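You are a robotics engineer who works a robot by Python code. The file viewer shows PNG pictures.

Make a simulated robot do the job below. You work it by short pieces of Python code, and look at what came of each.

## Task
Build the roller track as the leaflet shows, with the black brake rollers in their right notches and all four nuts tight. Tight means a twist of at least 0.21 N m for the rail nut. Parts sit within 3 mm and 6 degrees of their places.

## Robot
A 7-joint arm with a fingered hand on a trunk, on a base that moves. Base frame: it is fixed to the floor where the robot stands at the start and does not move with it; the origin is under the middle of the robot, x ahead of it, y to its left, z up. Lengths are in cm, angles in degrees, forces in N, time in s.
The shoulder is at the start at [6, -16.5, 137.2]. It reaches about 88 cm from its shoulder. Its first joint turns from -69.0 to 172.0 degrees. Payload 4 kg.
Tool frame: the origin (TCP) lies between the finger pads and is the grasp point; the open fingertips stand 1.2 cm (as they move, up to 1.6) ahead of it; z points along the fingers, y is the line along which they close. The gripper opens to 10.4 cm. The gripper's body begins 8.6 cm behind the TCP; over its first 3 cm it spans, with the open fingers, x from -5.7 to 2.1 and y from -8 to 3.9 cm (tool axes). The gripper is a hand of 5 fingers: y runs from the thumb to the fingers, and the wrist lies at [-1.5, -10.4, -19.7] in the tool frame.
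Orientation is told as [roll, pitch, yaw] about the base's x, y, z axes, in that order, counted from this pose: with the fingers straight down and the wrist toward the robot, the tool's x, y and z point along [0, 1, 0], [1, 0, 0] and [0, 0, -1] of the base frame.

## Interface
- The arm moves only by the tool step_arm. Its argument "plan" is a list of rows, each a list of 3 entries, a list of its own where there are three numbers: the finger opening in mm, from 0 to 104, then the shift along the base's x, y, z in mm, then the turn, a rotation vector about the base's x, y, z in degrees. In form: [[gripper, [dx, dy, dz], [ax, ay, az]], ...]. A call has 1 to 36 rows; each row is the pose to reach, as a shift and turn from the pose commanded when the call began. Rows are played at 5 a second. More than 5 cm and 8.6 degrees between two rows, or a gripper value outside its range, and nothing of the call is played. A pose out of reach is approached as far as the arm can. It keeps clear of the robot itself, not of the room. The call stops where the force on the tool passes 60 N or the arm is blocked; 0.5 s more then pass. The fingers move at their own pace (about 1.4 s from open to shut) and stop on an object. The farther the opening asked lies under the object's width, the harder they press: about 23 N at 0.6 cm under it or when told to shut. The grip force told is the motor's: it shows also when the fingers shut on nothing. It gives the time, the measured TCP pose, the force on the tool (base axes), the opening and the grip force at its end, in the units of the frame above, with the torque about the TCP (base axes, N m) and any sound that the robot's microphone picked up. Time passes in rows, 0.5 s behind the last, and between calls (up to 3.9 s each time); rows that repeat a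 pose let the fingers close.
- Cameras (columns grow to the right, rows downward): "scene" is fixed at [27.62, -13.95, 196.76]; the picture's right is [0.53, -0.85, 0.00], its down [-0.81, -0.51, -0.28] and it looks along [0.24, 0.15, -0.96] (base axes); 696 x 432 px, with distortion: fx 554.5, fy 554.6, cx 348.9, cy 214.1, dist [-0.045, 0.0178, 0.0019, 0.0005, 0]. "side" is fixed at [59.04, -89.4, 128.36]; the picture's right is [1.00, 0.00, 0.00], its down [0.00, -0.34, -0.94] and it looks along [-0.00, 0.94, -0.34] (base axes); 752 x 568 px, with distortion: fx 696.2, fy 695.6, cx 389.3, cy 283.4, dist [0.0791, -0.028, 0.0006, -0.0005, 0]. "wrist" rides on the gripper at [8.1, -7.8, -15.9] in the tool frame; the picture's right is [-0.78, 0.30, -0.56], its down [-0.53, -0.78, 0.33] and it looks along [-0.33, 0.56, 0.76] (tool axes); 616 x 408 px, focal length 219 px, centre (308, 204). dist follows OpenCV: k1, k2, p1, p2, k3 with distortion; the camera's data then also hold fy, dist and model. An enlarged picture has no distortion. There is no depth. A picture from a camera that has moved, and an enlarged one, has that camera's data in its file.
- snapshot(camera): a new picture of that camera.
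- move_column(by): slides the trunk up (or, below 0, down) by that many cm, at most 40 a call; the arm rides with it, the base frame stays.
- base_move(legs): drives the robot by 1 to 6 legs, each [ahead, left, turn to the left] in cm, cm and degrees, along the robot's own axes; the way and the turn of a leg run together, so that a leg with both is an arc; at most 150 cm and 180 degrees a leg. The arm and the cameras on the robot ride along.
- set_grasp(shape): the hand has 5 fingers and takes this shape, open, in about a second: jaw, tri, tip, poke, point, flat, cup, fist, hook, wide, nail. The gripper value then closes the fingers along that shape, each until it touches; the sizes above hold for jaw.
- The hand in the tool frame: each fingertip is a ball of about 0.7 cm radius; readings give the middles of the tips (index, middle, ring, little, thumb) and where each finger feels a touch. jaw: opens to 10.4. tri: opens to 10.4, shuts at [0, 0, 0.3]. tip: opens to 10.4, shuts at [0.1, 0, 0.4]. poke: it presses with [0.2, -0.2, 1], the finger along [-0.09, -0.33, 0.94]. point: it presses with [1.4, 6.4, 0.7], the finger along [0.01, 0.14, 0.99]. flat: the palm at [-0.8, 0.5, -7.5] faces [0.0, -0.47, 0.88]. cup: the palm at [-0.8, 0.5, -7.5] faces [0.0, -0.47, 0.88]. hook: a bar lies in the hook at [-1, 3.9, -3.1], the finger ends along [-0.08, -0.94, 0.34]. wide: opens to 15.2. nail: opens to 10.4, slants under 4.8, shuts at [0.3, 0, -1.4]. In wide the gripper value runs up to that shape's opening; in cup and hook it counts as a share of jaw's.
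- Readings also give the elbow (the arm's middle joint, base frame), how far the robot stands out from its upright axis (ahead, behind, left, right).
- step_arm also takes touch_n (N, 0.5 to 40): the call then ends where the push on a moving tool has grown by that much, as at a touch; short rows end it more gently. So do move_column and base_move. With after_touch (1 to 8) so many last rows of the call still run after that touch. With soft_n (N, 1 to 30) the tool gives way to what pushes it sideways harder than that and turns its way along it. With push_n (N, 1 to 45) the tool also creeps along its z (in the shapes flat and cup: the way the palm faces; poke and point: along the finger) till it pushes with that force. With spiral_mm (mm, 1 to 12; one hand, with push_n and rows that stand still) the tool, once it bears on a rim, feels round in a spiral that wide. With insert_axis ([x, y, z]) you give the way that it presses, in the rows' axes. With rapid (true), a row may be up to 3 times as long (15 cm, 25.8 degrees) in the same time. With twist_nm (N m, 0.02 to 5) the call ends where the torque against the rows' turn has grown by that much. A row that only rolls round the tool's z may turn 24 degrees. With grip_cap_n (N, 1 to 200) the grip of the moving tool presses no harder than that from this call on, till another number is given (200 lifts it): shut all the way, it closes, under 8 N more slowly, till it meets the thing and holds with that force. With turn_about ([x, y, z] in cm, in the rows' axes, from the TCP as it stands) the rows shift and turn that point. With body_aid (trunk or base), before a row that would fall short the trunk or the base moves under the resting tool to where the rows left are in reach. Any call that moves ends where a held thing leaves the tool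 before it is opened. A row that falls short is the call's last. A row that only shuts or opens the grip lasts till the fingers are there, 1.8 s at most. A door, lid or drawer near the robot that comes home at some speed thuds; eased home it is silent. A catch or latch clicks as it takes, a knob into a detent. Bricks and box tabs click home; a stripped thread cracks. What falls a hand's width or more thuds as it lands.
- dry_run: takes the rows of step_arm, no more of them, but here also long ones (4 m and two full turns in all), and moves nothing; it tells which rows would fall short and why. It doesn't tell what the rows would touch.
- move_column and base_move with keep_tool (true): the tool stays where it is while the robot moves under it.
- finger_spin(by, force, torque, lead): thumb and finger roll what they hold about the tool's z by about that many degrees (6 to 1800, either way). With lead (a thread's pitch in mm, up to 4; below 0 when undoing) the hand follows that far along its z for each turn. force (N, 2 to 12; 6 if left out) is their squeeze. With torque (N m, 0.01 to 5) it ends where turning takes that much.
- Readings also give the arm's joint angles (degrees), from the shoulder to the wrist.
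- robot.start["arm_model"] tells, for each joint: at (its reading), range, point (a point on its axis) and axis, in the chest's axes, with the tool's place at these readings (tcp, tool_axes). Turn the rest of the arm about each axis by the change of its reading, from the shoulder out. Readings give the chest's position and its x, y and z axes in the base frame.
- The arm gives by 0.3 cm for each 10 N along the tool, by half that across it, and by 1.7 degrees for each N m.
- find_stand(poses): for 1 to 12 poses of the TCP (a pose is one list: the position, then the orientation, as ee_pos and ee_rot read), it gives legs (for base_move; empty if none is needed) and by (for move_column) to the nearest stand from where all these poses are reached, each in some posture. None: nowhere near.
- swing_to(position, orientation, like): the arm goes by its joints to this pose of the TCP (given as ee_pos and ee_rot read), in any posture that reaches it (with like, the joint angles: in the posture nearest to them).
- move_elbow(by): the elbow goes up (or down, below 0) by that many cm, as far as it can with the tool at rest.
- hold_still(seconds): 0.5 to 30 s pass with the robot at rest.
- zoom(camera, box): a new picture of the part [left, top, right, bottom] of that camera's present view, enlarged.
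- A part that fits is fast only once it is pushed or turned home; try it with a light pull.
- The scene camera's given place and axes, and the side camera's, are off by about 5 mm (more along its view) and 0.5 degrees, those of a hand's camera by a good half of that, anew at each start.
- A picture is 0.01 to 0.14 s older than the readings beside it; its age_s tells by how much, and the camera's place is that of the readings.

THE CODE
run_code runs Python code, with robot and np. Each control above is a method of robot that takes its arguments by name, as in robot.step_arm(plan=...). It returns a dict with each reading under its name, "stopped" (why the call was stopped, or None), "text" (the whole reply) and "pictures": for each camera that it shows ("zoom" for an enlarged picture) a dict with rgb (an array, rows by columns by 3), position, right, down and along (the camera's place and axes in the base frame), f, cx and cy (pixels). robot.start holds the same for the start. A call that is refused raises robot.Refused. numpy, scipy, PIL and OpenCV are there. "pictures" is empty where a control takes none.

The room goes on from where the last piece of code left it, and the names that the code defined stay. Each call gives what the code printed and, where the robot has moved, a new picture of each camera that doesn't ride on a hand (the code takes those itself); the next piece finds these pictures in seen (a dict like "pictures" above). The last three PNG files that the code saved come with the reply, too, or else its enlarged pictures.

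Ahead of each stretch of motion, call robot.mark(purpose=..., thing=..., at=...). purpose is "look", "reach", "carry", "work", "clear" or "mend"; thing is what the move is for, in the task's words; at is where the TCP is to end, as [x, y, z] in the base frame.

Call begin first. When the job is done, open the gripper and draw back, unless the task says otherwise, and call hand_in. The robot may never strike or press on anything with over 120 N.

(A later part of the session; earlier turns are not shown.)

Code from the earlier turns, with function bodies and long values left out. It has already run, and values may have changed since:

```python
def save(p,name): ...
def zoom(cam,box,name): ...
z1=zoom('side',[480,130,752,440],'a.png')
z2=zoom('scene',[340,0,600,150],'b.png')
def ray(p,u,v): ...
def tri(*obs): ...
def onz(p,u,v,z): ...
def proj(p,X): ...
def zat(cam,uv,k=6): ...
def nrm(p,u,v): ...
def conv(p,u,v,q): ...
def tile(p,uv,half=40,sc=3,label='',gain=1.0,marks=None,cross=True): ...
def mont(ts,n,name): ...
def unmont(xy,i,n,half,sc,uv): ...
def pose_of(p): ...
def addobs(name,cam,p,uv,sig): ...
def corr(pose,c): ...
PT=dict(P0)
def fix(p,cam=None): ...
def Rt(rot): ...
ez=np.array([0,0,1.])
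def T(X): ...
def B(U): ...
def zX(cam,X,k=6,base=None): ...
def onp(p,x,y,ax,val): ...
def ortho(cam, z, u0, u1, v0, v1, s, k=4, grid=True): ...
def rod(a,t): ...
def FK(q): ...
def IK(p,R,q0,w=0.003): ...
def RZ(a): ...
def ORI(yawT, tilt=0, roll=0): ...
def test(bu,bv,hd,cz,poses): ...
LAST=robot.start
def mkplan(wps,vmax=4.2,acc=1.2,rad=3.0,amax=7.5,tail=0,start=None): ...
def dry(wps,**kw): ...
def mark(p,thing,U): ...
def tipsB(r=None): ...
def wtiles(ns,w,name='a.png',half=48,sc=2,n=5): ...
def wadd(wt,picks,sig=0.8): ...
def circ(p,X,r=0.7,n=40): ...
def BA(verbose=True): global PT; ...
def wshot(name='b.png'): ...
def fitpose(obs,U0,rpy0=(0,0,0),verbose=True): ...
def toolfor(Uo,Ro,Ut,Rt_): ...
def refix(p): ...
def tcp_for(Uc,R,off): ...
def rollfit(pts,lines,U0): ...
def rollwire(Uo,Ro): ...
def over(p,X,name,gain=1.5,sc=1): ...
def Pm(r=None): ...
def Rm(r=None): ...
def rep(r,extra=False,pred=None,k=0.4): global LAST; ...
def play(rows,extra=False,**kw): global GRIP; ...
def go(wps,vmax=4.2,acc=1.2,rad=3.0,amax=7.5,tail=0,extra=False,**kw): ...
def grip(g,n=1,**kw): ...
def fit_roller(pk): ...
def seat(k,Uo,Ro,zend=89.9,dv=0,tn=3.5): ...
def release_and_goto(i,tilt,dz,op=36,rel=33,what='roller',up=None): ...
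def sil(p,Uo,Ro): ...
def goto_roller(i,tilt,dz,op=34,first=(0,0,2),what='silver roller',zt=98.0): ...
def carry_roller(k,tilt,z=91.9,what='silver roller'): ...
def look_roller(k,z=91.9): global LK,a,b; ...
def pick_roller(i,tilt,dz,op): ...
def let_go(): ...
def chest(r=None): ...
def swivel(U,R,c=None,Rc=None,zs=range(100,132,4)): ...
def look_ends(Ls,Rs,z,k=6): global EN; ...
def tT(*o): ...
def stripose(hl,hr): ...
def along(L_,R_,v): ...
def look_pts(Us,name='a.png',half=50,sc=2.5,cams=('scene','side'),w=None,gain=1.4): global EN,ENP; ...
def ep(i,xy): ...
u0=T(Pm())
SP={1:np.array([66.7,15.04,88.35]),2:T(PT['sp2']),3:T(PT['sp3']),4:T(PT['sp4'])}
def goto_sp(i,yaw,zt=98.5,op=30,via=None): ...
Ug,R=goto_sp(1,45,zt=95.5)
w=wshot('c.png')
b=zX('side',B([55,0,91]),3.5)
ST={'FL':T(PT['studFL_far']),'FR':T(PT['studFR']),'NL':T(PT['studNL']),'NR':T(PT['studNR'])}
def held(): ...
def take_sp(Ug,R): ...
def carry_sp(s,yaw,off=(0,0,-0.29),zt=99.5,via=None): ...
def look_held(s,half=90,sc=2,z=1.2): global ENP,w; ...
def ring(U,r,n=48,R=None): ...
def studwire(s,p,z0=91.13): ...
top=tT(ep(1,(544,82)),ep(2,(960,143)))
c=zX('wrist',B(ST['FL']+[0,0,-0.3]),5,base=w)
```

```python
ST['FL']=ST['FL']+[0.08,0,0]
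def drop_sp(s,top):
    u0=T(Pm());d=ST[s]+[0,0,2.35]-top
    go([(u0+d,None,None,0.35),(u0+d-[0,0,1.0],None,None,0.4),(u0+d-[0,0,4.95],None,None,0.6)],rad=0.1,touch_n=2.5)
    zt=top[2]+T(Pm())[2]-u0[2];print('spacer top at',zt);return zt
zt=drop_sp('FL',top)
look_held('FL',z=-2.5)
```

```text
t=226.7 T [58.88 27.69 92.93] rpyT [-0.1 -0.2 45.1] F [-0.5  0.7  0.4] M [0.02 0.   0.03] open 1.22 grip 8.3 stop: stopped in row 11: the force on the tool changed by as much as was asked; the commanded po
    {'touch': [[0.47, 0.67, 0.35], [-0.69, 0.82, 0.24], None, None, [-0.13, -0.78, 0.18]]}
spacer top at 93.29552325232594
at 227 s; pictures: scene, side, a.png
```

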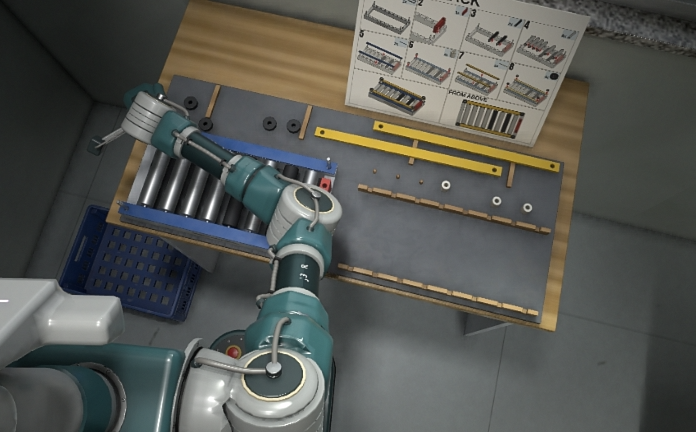

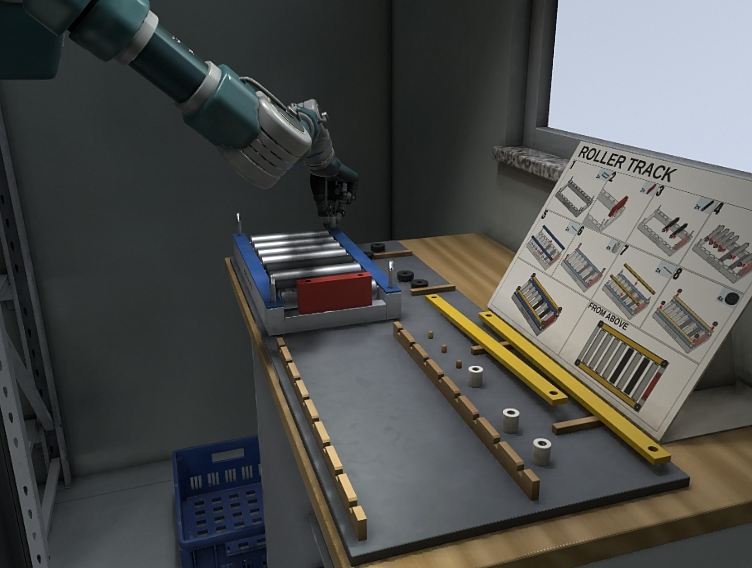

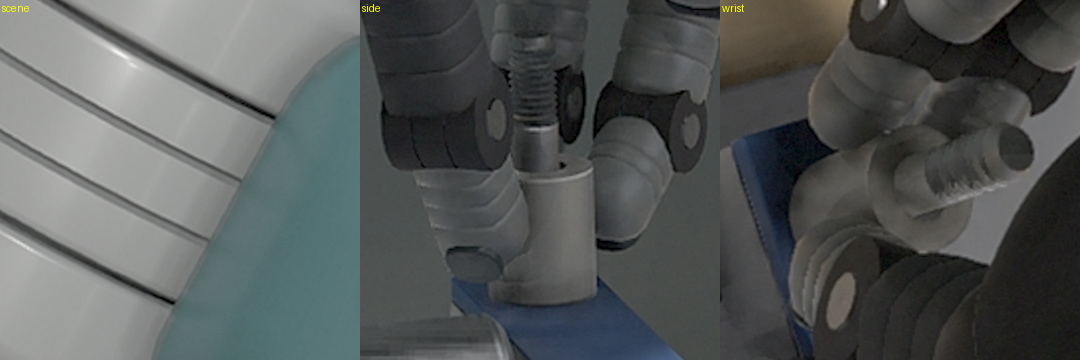

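```python
def let_sp():
    u0=T(Pm());mark('clear','spacer',u0+[0,0,6]);grip(28)
let_sp()
Ug,R=goto_sp(2,55,zt=99)
if take_sp(Ug,R):
    carry_sp('NL',55,off=(0,0.15,-0.33));print(LAST['joint angles'],T(LAST['elbow']));look_held('NL')
```

```text
t=228.2 T [58.89 27.64 92.92] rpyT [-0.1 -0.2 45.1] F [-0.2  0.4  0.3] M [ 0.01 -0.    0.  ] open 2.84 grip 0.0 stop: 
t=233.2 T [ 61.96 -33.3   90.05] rpyT [ 0.  0. 55.] F [ 0.4 -0.4  0.1] M [-0.04  0.01  0.01] open 3.02 grip 0.1 stop: 
t=234.6 T [ 62.03 -33.22  88.01] rpyT [-0.1  0.  55. ] F [ 0.2  0.7 -0.7] M [-0.01  0.01 -0.01] open 3.02 grip 0.1 stop: 
t=237.2 T [ 61.92 -33.23  88.11] rpyT [-0.1  0.  55. ] F [0.  0.  0.1] M [-0.03  0.01  0.  ] open 1.26 grip 7.8 stop: 
    {'touch': [[0.51, 0.75, 0.31], [-0.61, 0.7, 0.26], None, None, [0.02, -0.78, 0.17]]}
[[0.8, 1.1, 0.35], [-0.89, 1.04, 0.35], [-2.58, -0.5, -6.53], [-3.59, -0.55, -7.03], [-0.01, -1.31, 0.22]]
t=242.8 T [40.88 27.5  97.98] rpyT [-0.1  0.  55. ] F [-1.   0.4  0.5] M [-0.02  0.02 -0.02] open 1.21 grip 7.8 stop: 
    {'touch': [[0.44, 0.84, 0.26], [-0.61, 0.7, 0.33], None, None, [0.06, -0.71, 0.19]]}
[37.8, 3.7, -76.2, 103.3, 16.2, -76.8, 38.3] [ 36.69 -13.08 110.52]
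at 243 s; pictures: scene, side, a.png
```

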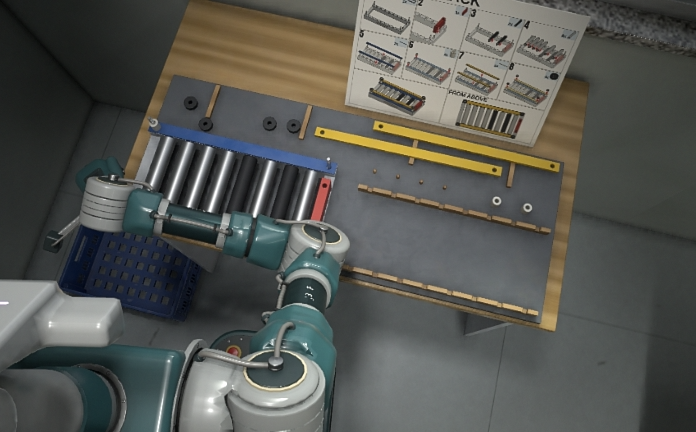

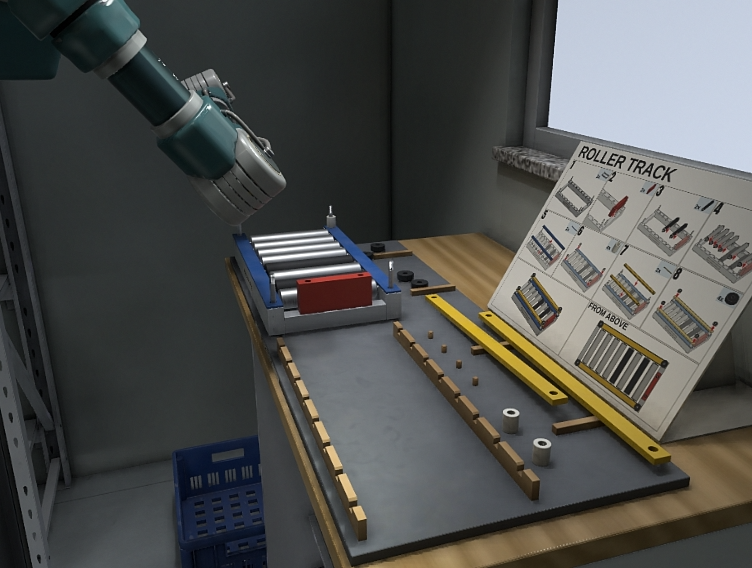

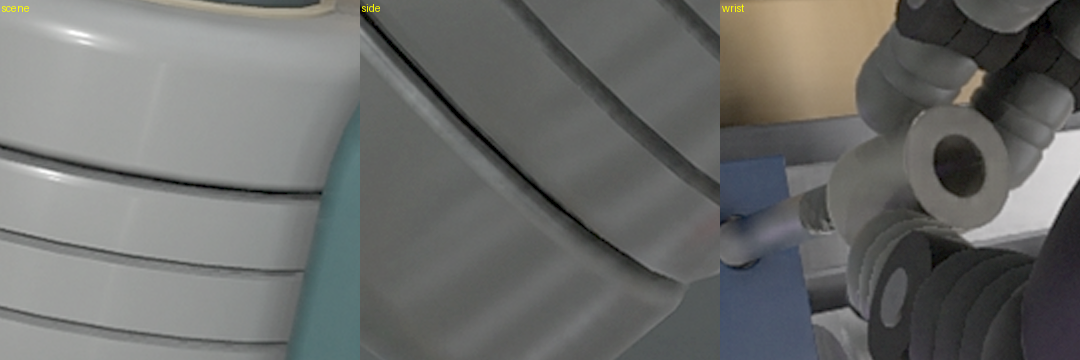

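```python
def ontool(p,x,y,zt):
    o,d=ray(p,x,y);Rr=Rm(LAST);o=Rr.T@(o-Pm(LAST));d=Rr.T@d;q=o+d*(zt-o[2])/d[2];return T(Pm(LAST)+Rr@q),q
top,q=ontool(*ep(2,(959,166)),-0.40);print(top-ST['NL'],q)
c=zX('wrist',B(ST['NL']+[0,0,-0.3]),5,base=w)
over(c,np.vstack([ring(top,.92),ring(top,.45),ring(top-[0,0,2],.92),studwire('NL',c),ring([*ST['NL'][:2],91.13],.52)]),'a.png',2.0,2)
```

```text
[-0.03 -0.11  2.79] [ 0.01  0.13 -0.4 ]
at 243 s; pictures: a.png
```

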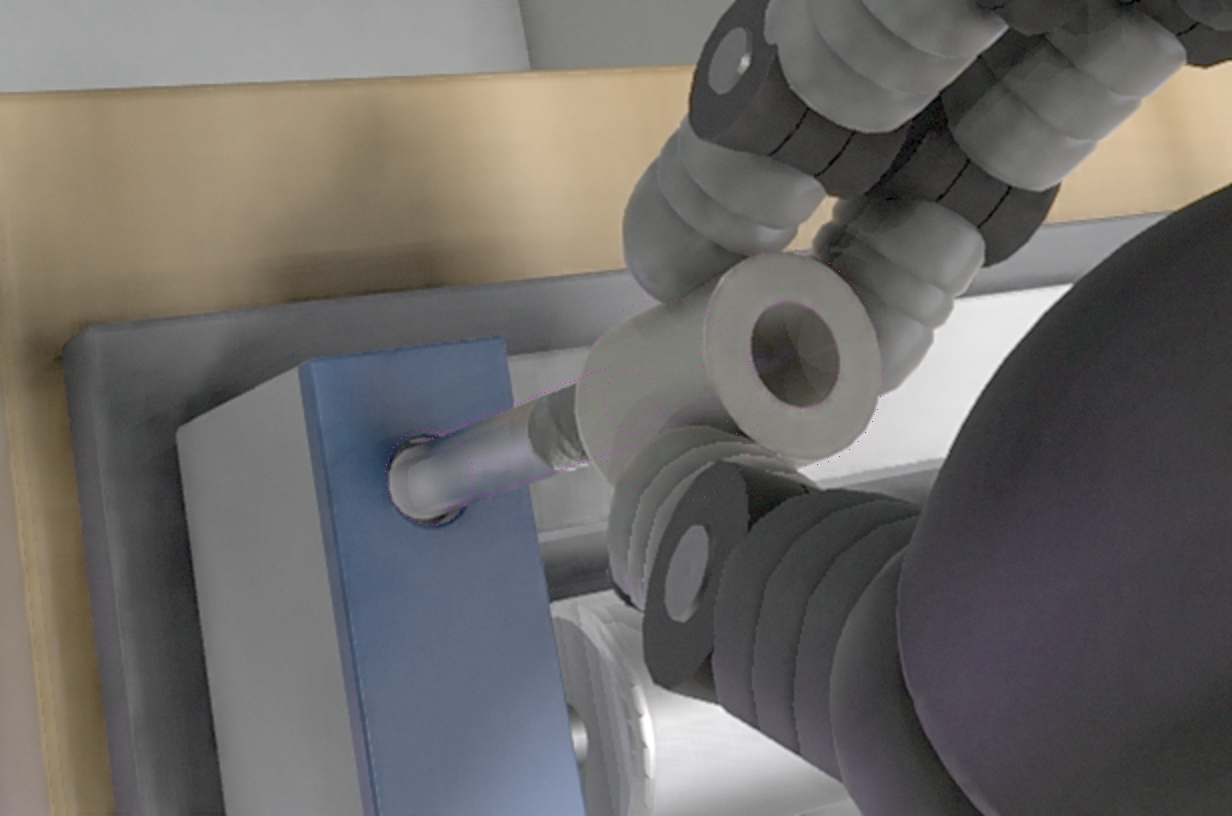

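```python
zt=drop_sp('NL',top+[0,0.05,0])
if zt<93.5:
    let_sp()
    Ug,R=goto_sp(3,45,zt=99)
    print(LAST['joint angles'])
    b=zX('side',B(SP[3]),4);save(b,'b.png')
    a=zX('scene',B([50,27,93]),4);save(a,'a.png')
else: look_held('NL')
```

```text
t=244.1 T [40.77 27.54 97.39] rpyT [-0.1  0.  55. ] F [-0.5 -0.2  1.3] M [ 0.07 -0.01 -0.01] open 1.25 grip 8.1 stop: stopped in row 4: the force on the tool changed by as much as was asked; the commanded pos
    {'touch': [[0.48, 0.69, 0.34], [-0.46, 0.6, 0.36], None, None, [0.02, -0.84, 0.2]]}
spacer top at 97.80388943833054
at 244 s; pictures: scene, side, a.png
```

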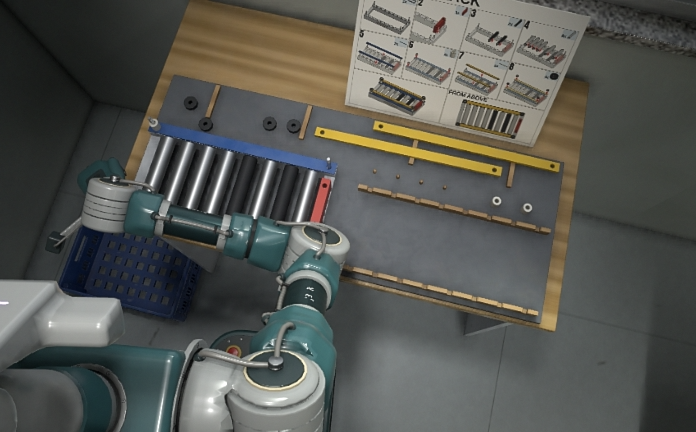

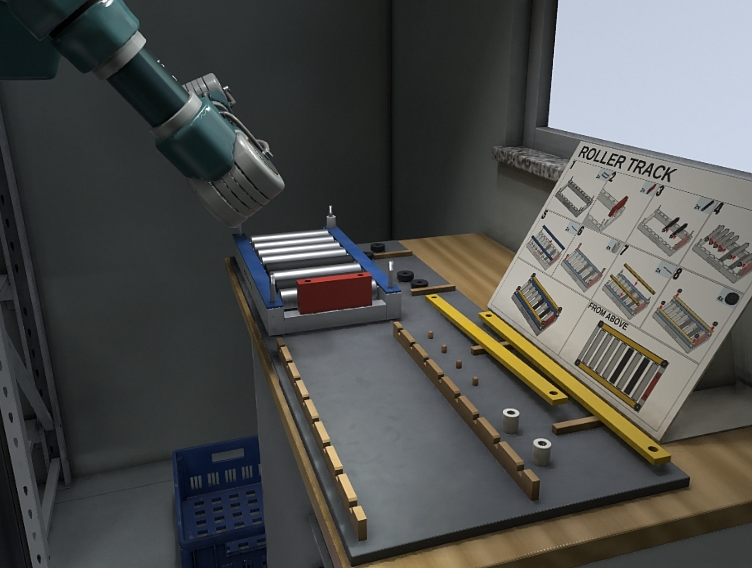

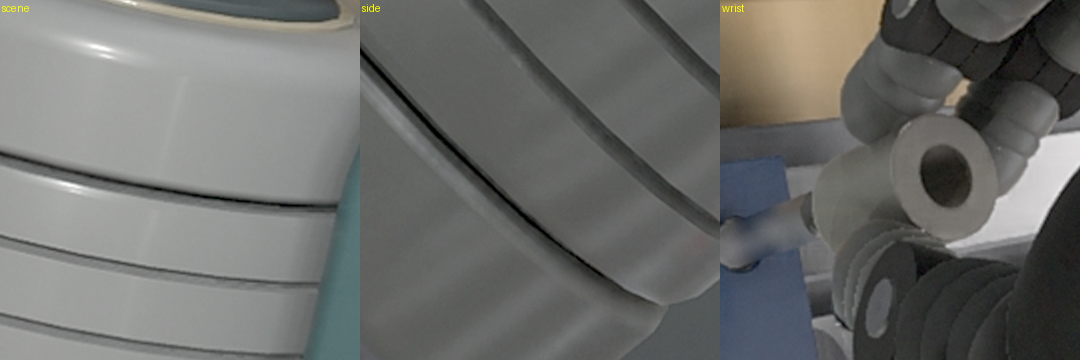

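```python
p_,x_,y_=ep(2,(946,176));top=onp(p_,x_,y_,2,97.78);print(top-ST['NL'])
c=zX('wrist',B(ST['NL']+[0,0,-0.8]),6,base=w)
over(c,np.vstack([ring(top,.92),ring(top,.45),ring(top-[0,0,2.2],.92),studwire('NL',c),ring([*ST['NL'][:2],91.13],.52),ring([*ST['NL'][:2],94.03],.385)]),'a.png',2.0,2)
bs=zX('side',B([*ST['NL'][:2],92]));over(bs,studwire('NL',bs),'b.png',2.0,1)
```

```text
[ 0.12 -0.15  2.19]
at 244 s; pictures: a.png, b.png
```

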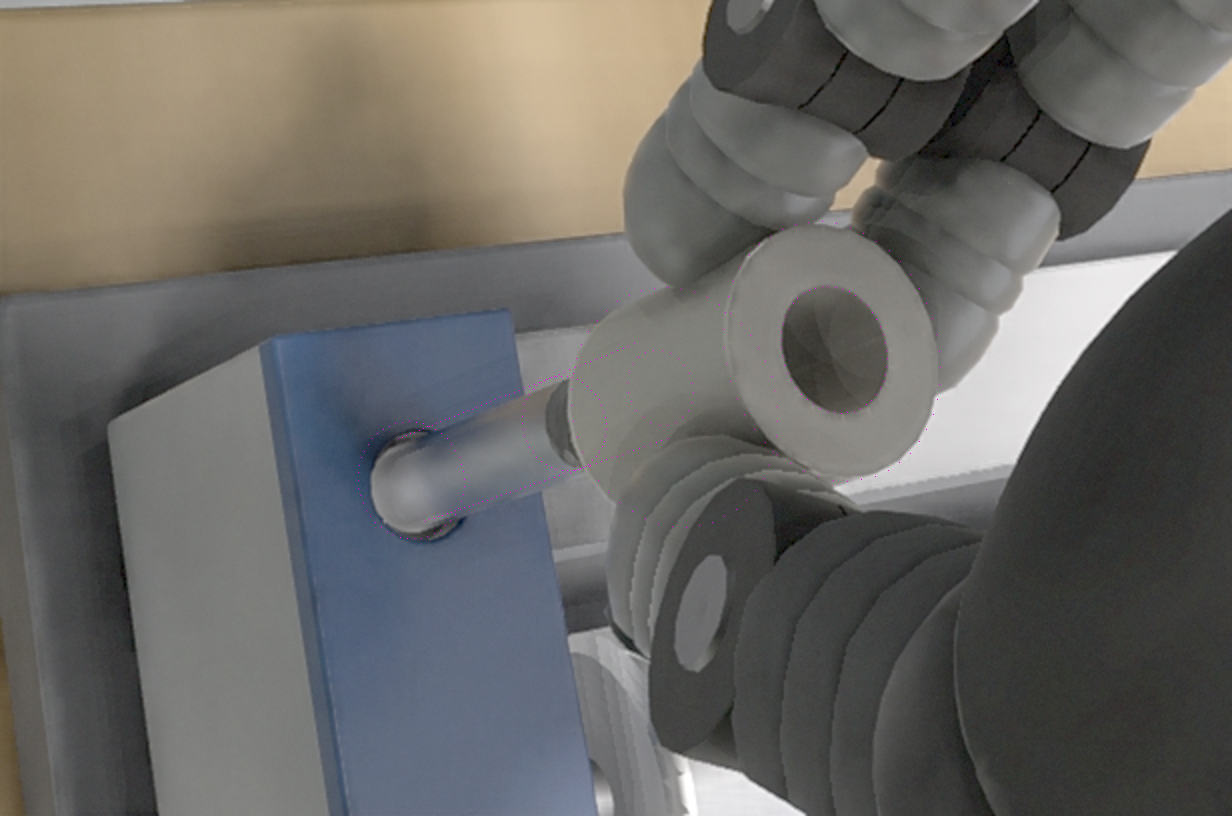

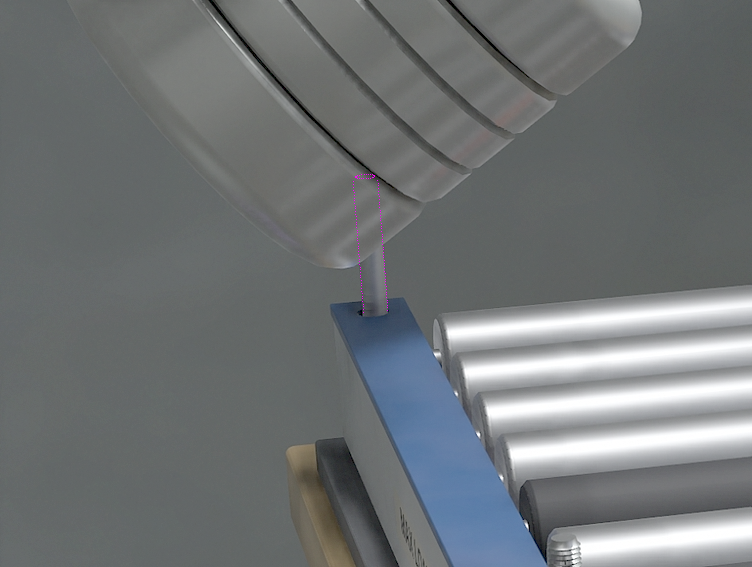

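```python
u0=T(Pm());d=np.array([0.15,0.10,0])
go([(u0+d*0.5+[0,0,0.15],None,None,0.2),(u0+d+[0,0,0.1],None,None,0.2),(u0+d-[0,0,0.8],None,None,0.35),(u0+d-[0,0,4.7],None,None,0.6)],rad=0.05,touch_n=2.5)
zt=97.78+T(Pm())[2]-u0[2];print(zt)
look_held('NL',z=zt-96.5)
```

```text
t=247.2 T [41.04 27.67 92.92] rpyT [-0.1  0.  55. ] F [-0.8 -1.  -0.1] M [ 0.01 -0.   -0.05] open 1.11 grip 8.1 stop: stopped in row 11: the force on the tool changed by as much as was asked; the commanded po
    {'touch': [[0.52, 0.71, 0.39], [-0.65, 0.58, 0.34], None, None, [0.01, -0.76, 0.28]]}
93.30999999999999
at 247 s; pictures: scene, side, a.png
```

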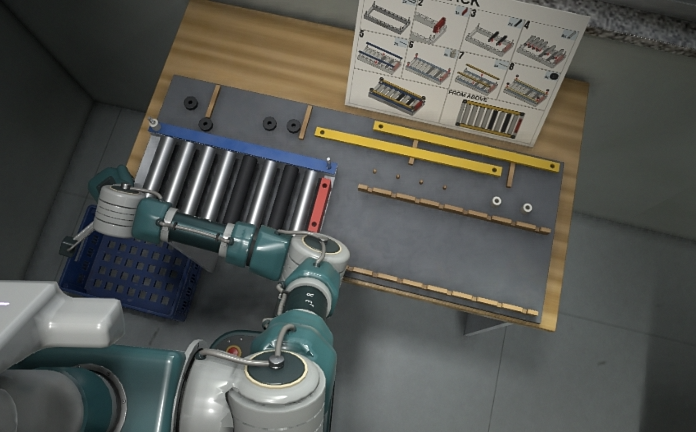

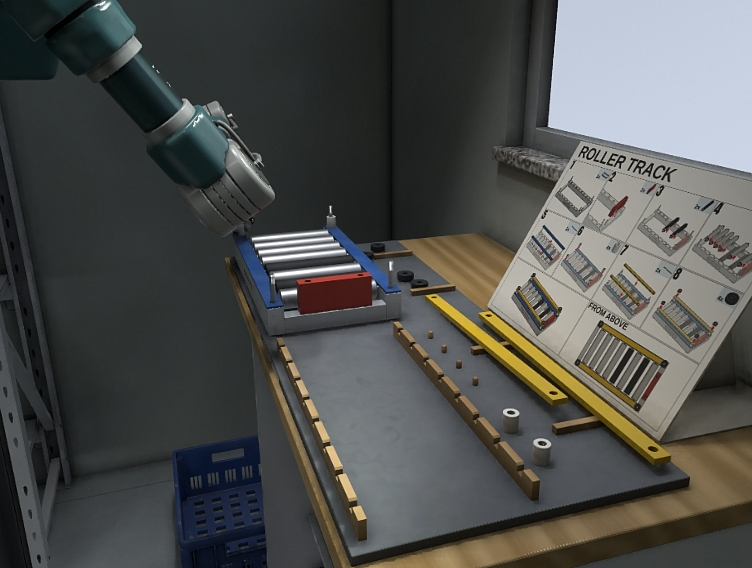

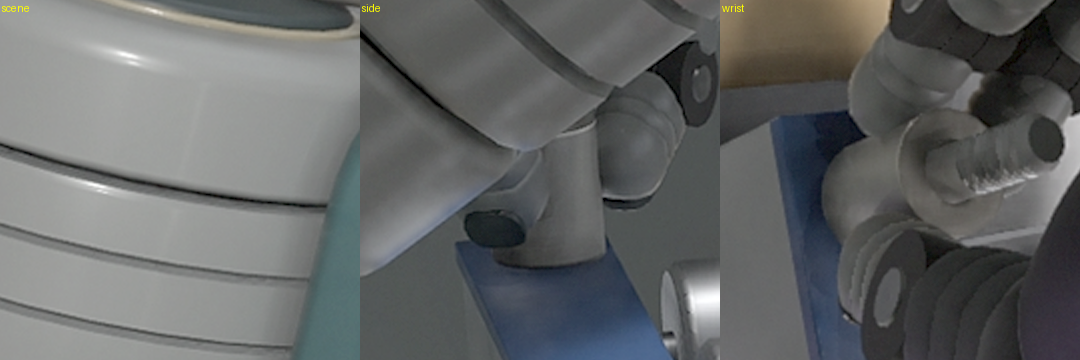

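```python
let_sp()
Ug,R=goto_sp(3,45,zt=99)
print(LAST['joint angles'])
def carry_sp(s,yaw,off=(0,0.15,-0.35),zt=99.5,via=None):
    R=ORI(yaw);Ua=tcp_for(ST[s]+[0,0,2.2+0.6],R,off);mark('carry','spacer',Ua-[0,0,5.05])
    u0=T(Pm())
    go([(u0+[0,0,1.5],None,None,0.9),([u0[0],u0[1],zt],None,None)]+(via or [])+[([Ua[0],Ua[1],zt],R,None),(Ua,None,None,1.5)],rad=3,tail=2)
if take_sp(Ug,R):
    carry_sp('FR',50);look_held('FR')
```

```text
t=248.7 T [41.03 27.85 93.03] rpyT [-0.1  0.  55. ] F [-0.3 -0.6  0.2] M [0.   0.01 0.03] open 2.87 grip 0.0 stop: 
t=254.4 T [ 61.16 -44.17  89.95] rpyT [ 0.2  0.1 45. ] F [ 0.6  0.2 -0.6] M [ 0.05  0.05 -0.01] open 3.08 grip 0.1 stop: 
[28.2, 69.8, -53.5, 57.8, 129.2, -45.8, -80.4]
t=256.3 T [ 61.19 -44.07  88.16] rpyT [ 0.2  0.1 45. ] F [-0.3 -0.2  0.2] M [-0.01  0.01 -0.03] open 3.08 grip 0.0 stop: 
t=257.8 T [ 61.18 -44.1   88.16] rpyT [ 0.2  0.1 45. ] F [ 0.2 -0.2 -0. ] M [ 0.02 -0.01 -0.01] open 1.55 grip 5.7 stop: 
    {'touch': [[0.42, 0.84, 0.33], [-0.45, 0.72, 0.27], None, None, [0.04, -0.66, 0.22]]}
[[0.81, 1.36, 0.42], [-0.88, 1.18, 0.34], [-2.52, -0.66, -5.9], [-3.62, -0.81, -6.42], [-0.03, -1.37, 0.27]]
t=261.6 T [58.77 -9.31 97.95] rpyT [-0.1 -0.1 49.7] F [ 0.1 -0.2  0.3] M [-0.03  0.02 -0.02] open 1.37 grip 5.7 stop: 
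    {'touch': [[0.5, 0.82, 0.3], [-0.57, 0.8, 0.35], None, None, [0.03, -0.72, 0.16]]}
at 262 s; pictures: scene, side, a.png
```

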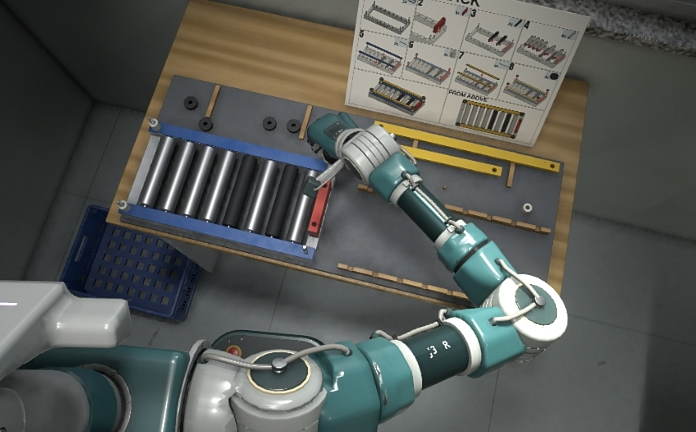

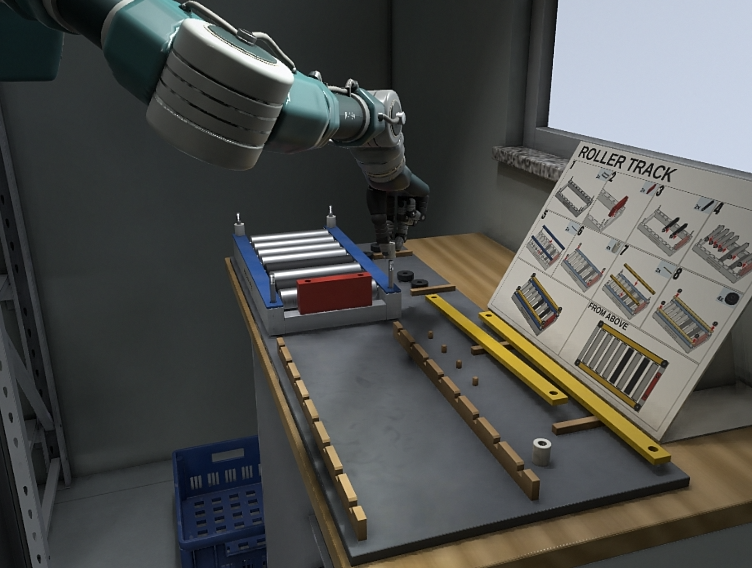

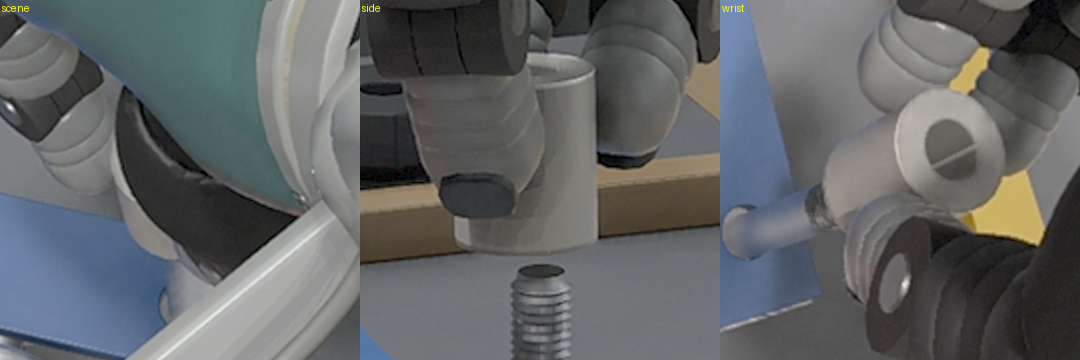

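```python
top=tT(ep(1,(526.5,69)),ep(2,(951,150)));print(top-ST['FR'])
def spover(s,top,h=2.2):
    global c
    c=zX('wrist',B(ST[s]+[0,0,-0.3]),6,base=w)
    over(c,np.vstack([ring(top,.92),ring(top,.45),ring(top-[0,0,h],.92),studwire(s,c),ring([*ST[s][:2],94.03],.385)]),'a.png',2.0,2)
spover('FR',top)
```

```text
[58.86 -9.11 98.25] [0.06, 0.06]
[-0.07  0.16  2.66]
at 262 s; pictures: a.png
```

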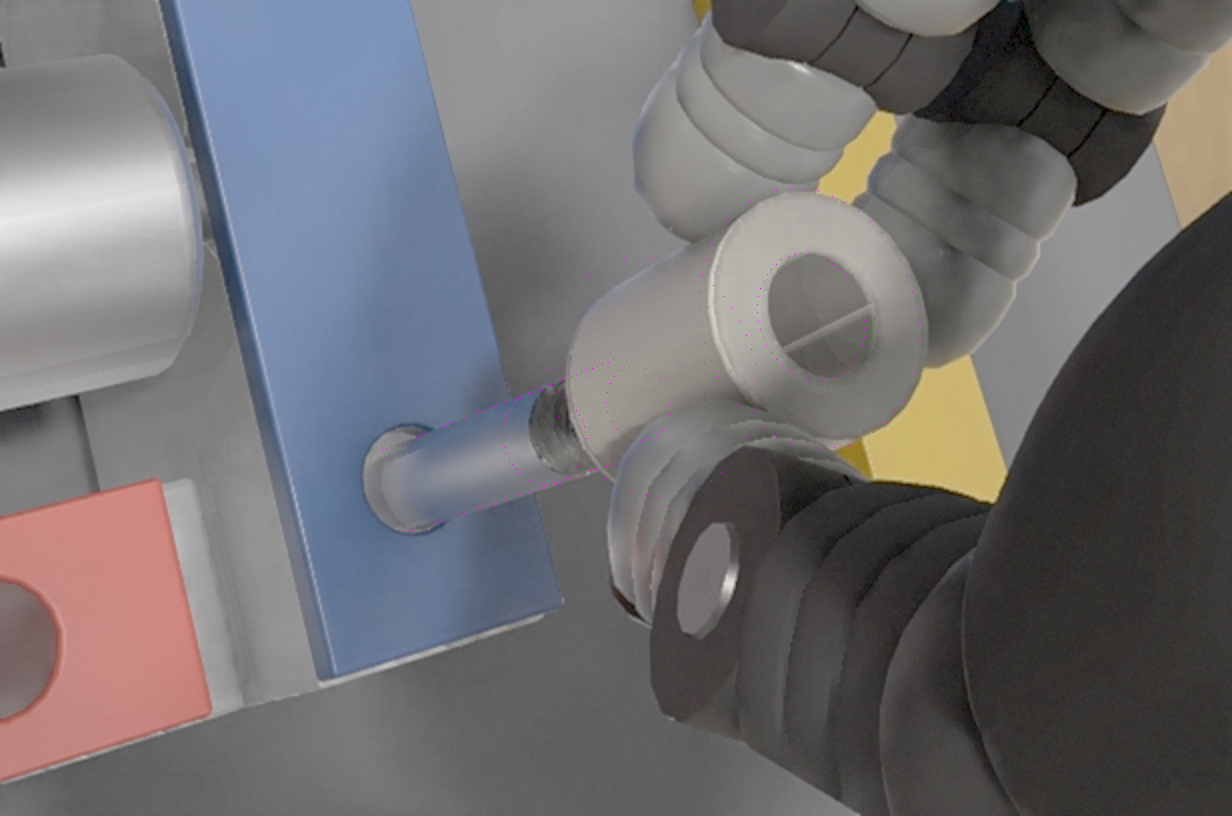

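```python
def drop_sp(s,off):
    u0=T(Pm());d=np.array([-off[0],-off[1],ST[s][2]+2.45-off[2]])
    go([(u0+d,None,None,0.3),(u0+d-[0,0,1.0],None,None,0.35),(u0+d-[0,0,4.9],None,None,0.6)],rad=0.05,touch_n=2.5)
    zt=off[2]+T(Pm())[2]-u0[2];print('spacer top at',zt);return zt
zt=drop_sp('FR',[-0.18,0.07,98.27])
if zt<93.6:
    let_sp()
    Ug,R=goto_sp(4,38,zt=98.5)
    print(LAST['joint angles'])
    if take_sp(Ug,R):
        carry_sp('NR',70);print(LAST['joint angles']);look_held('NR')
else: look_held('FR')
```

```text
t=264.5 T [58.96 -9.45 93.09] rpyT [-0.1 -0.2 49.8] F [0.  0.3 2.3] M [ 0.02  0.02 -0.04] open 1.22 grip 7.3 stop: 
    {'touch': [[0.52, 0.83, 0.3], [-0.56, 0.7, 0.27], None, None, [0.09, -0.74, 0.24]]}
spacer top at 93.22769594824591
t=266.0 T [59.   -9.6  93.12] rpyT [-0.1 -0.2 49.8] F [-0.2  0.2  0.8] M [-0.01  0.01 -0.02] open 2.93 grip 0.0 stop: 
t=270.0 T [ 61.45 -50.52  90.09] rpyT [-0.2 -0.1 38.2] F [ 0.2 -0.6  0.3] M [ 0.02  0.02 -0.03] open 3.12 grip 0.1 stop: 
[29.5, 67.9, -52.0, 45.0, 132.7, -49.8, -84.6]
t=271.2 T [ 61.09 -50.39  88.04] rpyT [-0.2 -0.1 38.2] F [-0.3  0.2  0.6] M [-0.01  0.    0.01] open 3.12 grip 0.0 stop: 
t=273.1 T [ 61.1  -50.38  88.05] rpyT [-0.2 -0.1 38.2] F [-0.   0.1  0. ] M [-0.03  0.02  0.01] open 1.14 grip 7.9 stop: 
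    {'touch': [[0.32, 0.94, 0.38], [-0.59, 0.9, 0.42], None, None, [0.23, -0.77, 0.25]]}
[[0.78, 1.13, 0.4], [-0.93, 1.29, 0.37], [-2.51, -0.69, -6.14], [-3.61, -0.83, -6.67], [0.09, -1.26, 0.3]]
t=278.4 T [40.81 -9.54 97.9 ] rpyT [ 0.1  0.1 69.4] F [ 0.  -0.  -0.1] M [ 0.    0.03 -0.02] open 1.1 grip 5.9 stop: 
    {'touch': [[0.51, 0.78, 0.26], [-0.53, 0.86, 0.31], None, None, [-0.08, -0.72, 0.29]]}
[19.9, 74.0, -57.6, 133.2, 55.0, -39.2, -3.5]
at 278 s; pictures: scene, side, a.png
```

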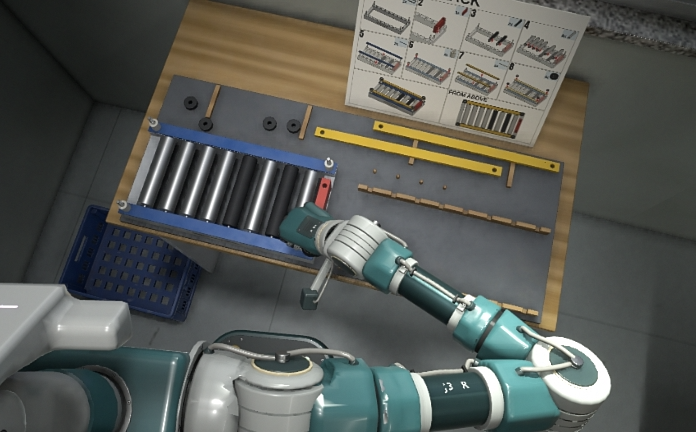

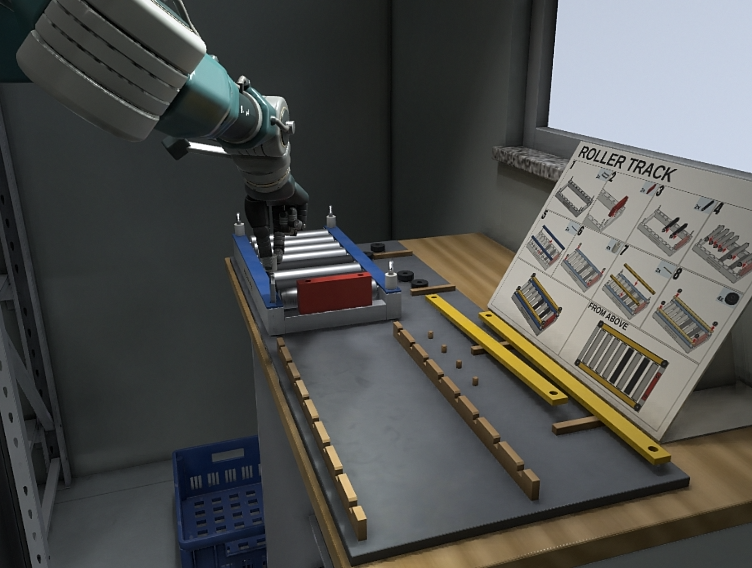

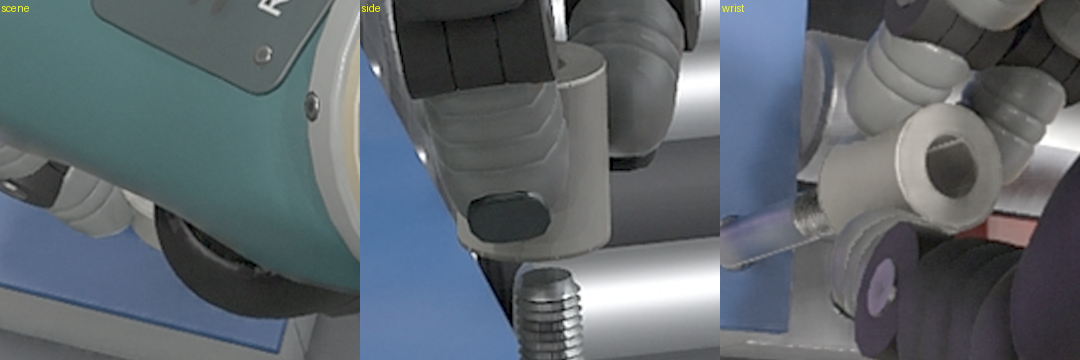

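```python
top=tT(ep(1,(530,64)),ep(2,(951,166)));print(top-ST['NR'])
spover('NR',top)
```

```text
[40.87 -9.35 98.26] [0.01, 0.01]
[-0.05 -0.09  2.68]
at 278 s; pictures: a.png
```

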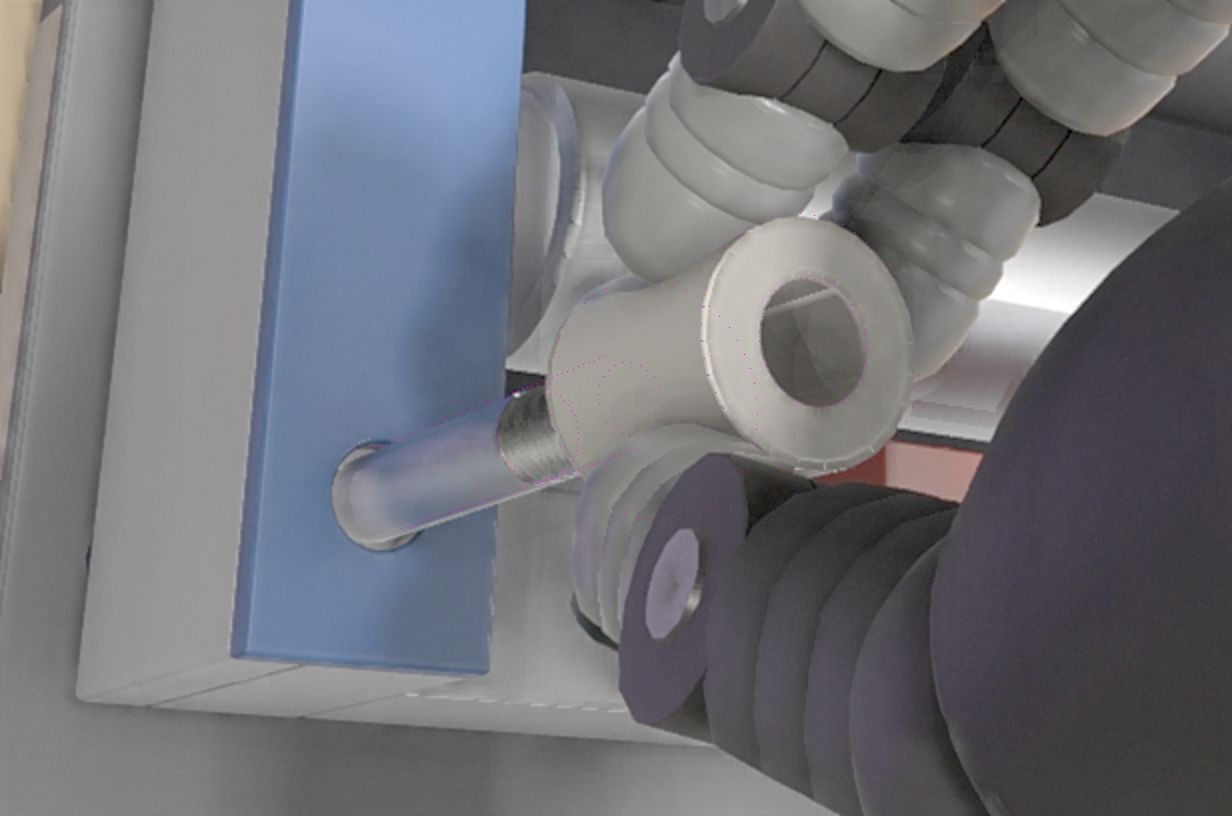

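```python
zt=drop_sp('NR',[-0.14,-0.10,98.26])
if zt<93.6: let_sp()
else: look_held('NR')
look_pts([[67.6,-5.4,87.0],[67.3,-42.4,88.8],T(PT['yelB_L']),T(PT['yelB_R'])],name='b.png')
z1r=dict(z1,cam='side');z2r=dict(z2,cam='scene');z1r=refix(z1r);z2r=refix(z2r)
print('leaflet BL',T(tri((z1r,228,326),(z2r,13,300))[0]),'BR',T(tri((z1r,535,563),(z2r,512,411))[0]))
lb=tri((z1r,228,326),(z2r,13,300))[0]
print('top left on same v',onp(z1r,396,20,1,T(lb)[1]))
```

```text
t=280.4 T [41.03 -9.44 95.85] rpyT [ 0.1  0.1 69.4] F [ 0.8 -0.9  0.5] M [-0.01  0.   -0.03] open 1.09 grip 5.4 stop: stopped in row 7: the force on the tool changed by as much as was asked; the commanded pos
    {'touch': [[0.51, 0.78, 0.27], [-0.56, 0.85, 0.24], None, None, [0.06, -0.69, 0.34]]}
spacer top at 96.13092250632704
leaflet BL [76.22 -8.33 85.06] BR [ 75.92 -50.28  85.74]
top left on same v [ 90.96  -8.33 111.57]
at 280 s; pictures: scene, side, a.png, b.png
```

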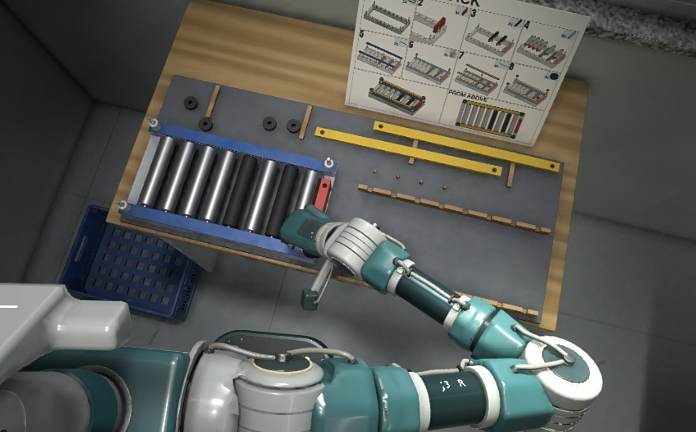

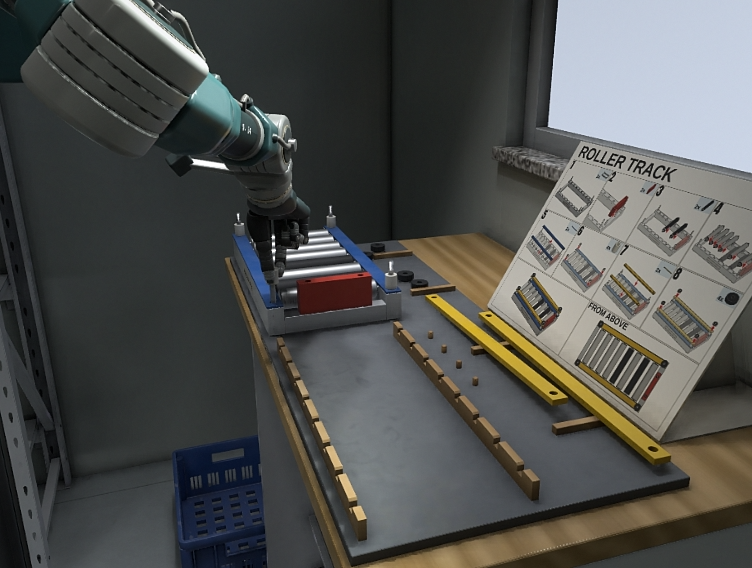

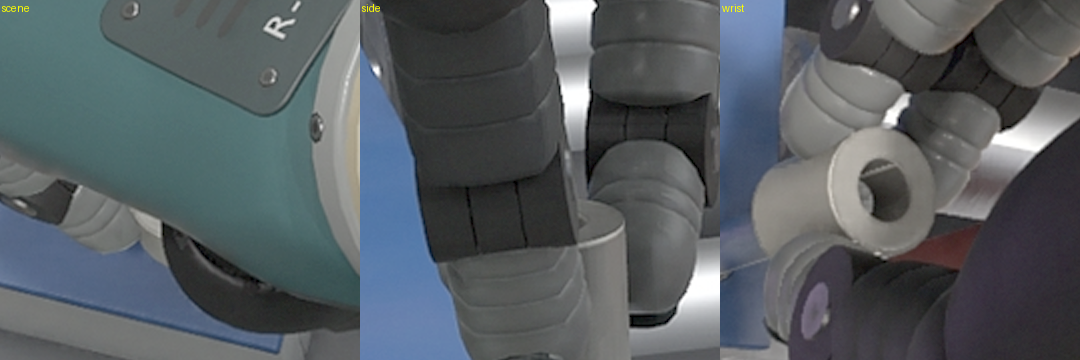

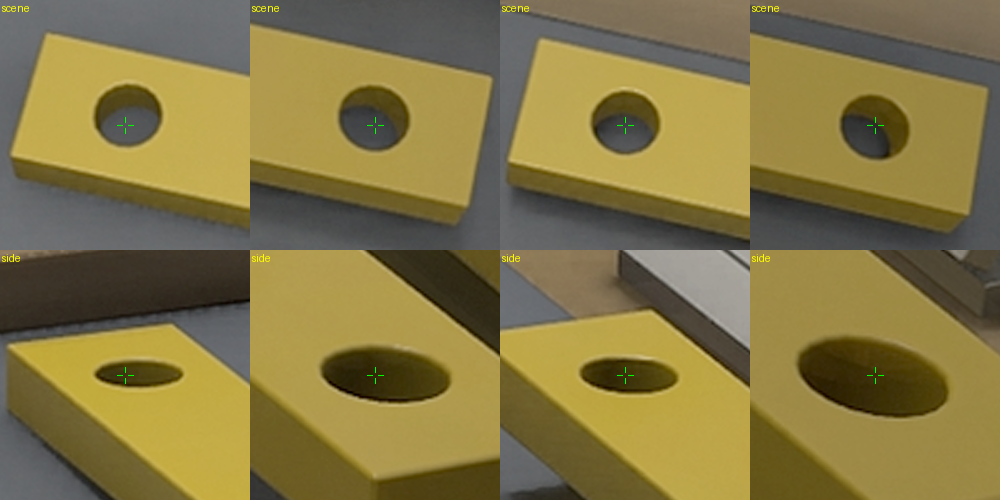

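```python
yAL=tT(ep(0,(128,115)),ep(4,(139,373)));yAR=tT(ep(1,(374,118)),ep(5,(386,373)))
yBL=tT(ep(2,(625,122)),ep(6,(629,375)));yBR=tT(ep(3,(874,127)),ep(7,(873,376)))
u0=T(Pm())
go([(u0+[0.04,-0.05,-0.4],None,None,0.4),(u0+[0.04,-0.05,-2.95],None,None,0.6)],rad=0.05,touch_n=4)
zt=96.13+T(Pm())[2]-u0[2];print(zt)
if zt<93.7: let_sp()
look_held('NR',z=-2.8)
```

```text
[67.76 -5.4  87.  ] [0.0, 0.0]
[ 67.41 -42.37  88.78] [0.0, 0.0]
[ 71.71 -17.29  87.93] [0.0, 0.0]
[ 71.63 -54.3   87.92] [0.01, 0.01]
t=282.1 T [41.02 -9.32 92.95] rpyT [ 0.1  0.1 69.4] F [-1.3 -1.9  0.7] M [0.01 0.03 0.01] open 1.16 grip 5.7 stop: 
    {'touch': [[0.47, 0.72, 0.27], [-0.63, 0.72, 0.31], None, None, [0.17, -0.63, 0.34]]}
93.20000000000002
t=283.6 T [41.02 -9.26 92.95] rpyT [ 0.1  0.1 69.4] F [-0.4 -0.5 -0. ] M [0.   0.01 0.  ] open 2.75 grip 0.1 stop:
at 284 s; pictures: scene, side, a.png
```

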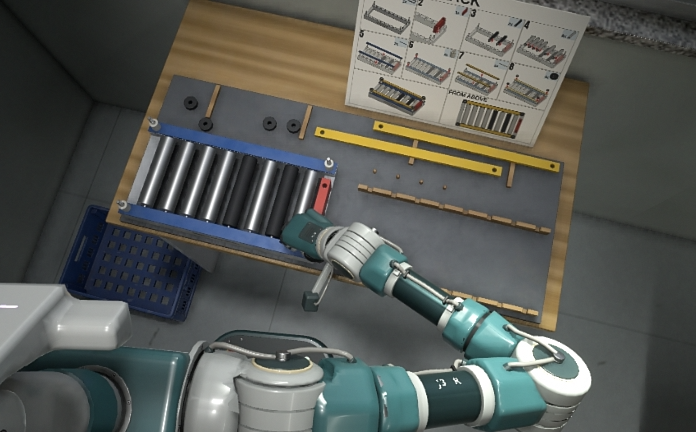

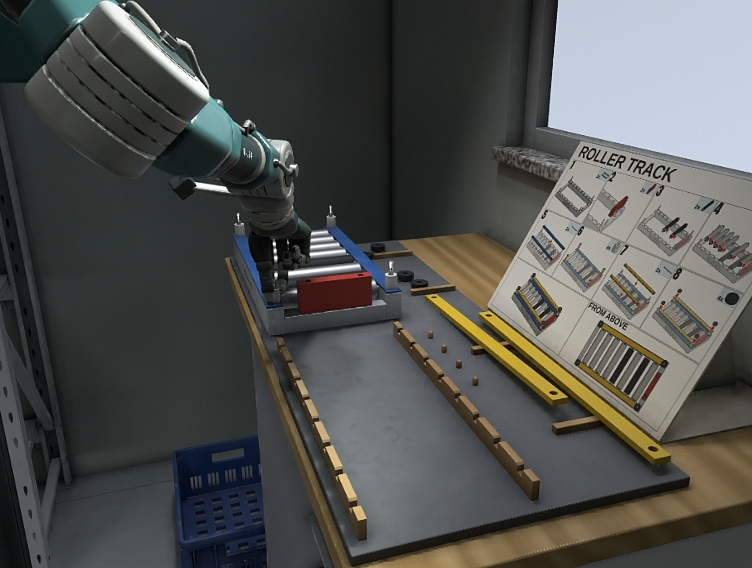

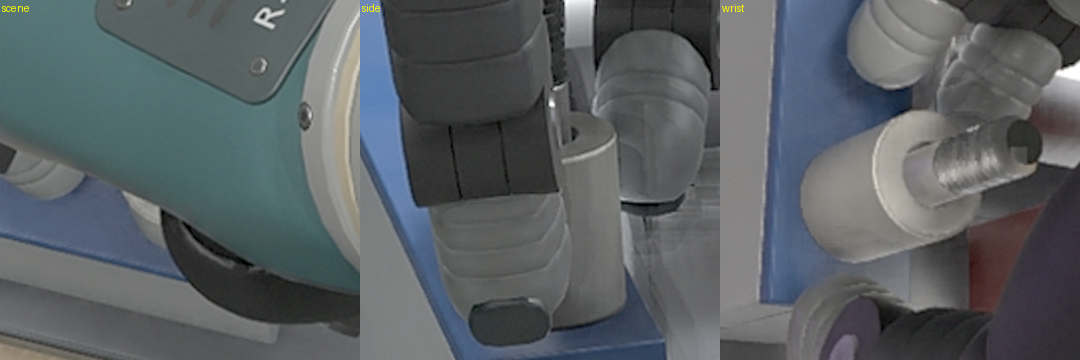

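```python
Uo,Ro=stripose(yAL,yAR)
Ry=ORI(-0.54,-9,-2.75);Uy=tcp_for(along(yAL,yAR,-23.55)-[0.15,0,0.33],Ry,[0,0,0.33]);print(Uy)
mark('reach','yellow rail',Uy)
u0=T(Pm())
go([([u0[0],u0[1],99],None,28),([Uy[0],Uy[1],98],Ry,28),(Uy+[0,0,1.8],None,28,2.5)],rad=3.5)
go([(Uy,Ry,28,0.6)],touch_n=4)
if T(Pm())[2]<Uy[2]+0.25:
    grip(8,2,grip_cap_n=15);print(LAST['fingertips'])
b=zX('side',B(Uy+[0,0,1]),5);save(b,'b.png')
a=zX('scene',B([50,-9,93]),4);save(a,'a.png')
```

```text
yaw -0.54 left rise -2.75
[ 67.39 -23.53  87.87]
t=288.1 T [ 67.35 -23.46  89.69] rpyT [-2.8 -8.6 -0.1] F [-0.1  0.3 -0.3] M [-0.04  0.   -0.02] open 2.82 grip 0.0 stop: 
t=289.4 T [ 67.56 -23.51  87.91] rpyT [-2.6 -9.1 -0.7] F [-0.5  0.3  2.9] M [-0.04 -0.07  0.01] open 2.84 grip 0.1 stop: 
    {'touch': [None, [-1.33, 1.83, 1.09], None, None, None]}
t=290.9 T [ 67.46 -23.56  87.96] rpyT [-2.5 -9.  -0.7] F [ 0.7 -0.1  2.5] M [0.   0.03 0.02] open 1.59 grip 14.6 stop: 
    {'touch': [[0.95, 0.98, 0.3], [-0.95, 1.06, 0.45], None, None, [0.06, -1.12, 0.31]]}
[[0.9, 1.44, 0.37], [-1.03, 1.47, 0.42], [-2.45, -0.76, -6.23], [-3.61, -0.68, -6.7], [0.01, -1.52, 0.28]]
at 291 s; pictures: scene, side, b.png, a.png
```

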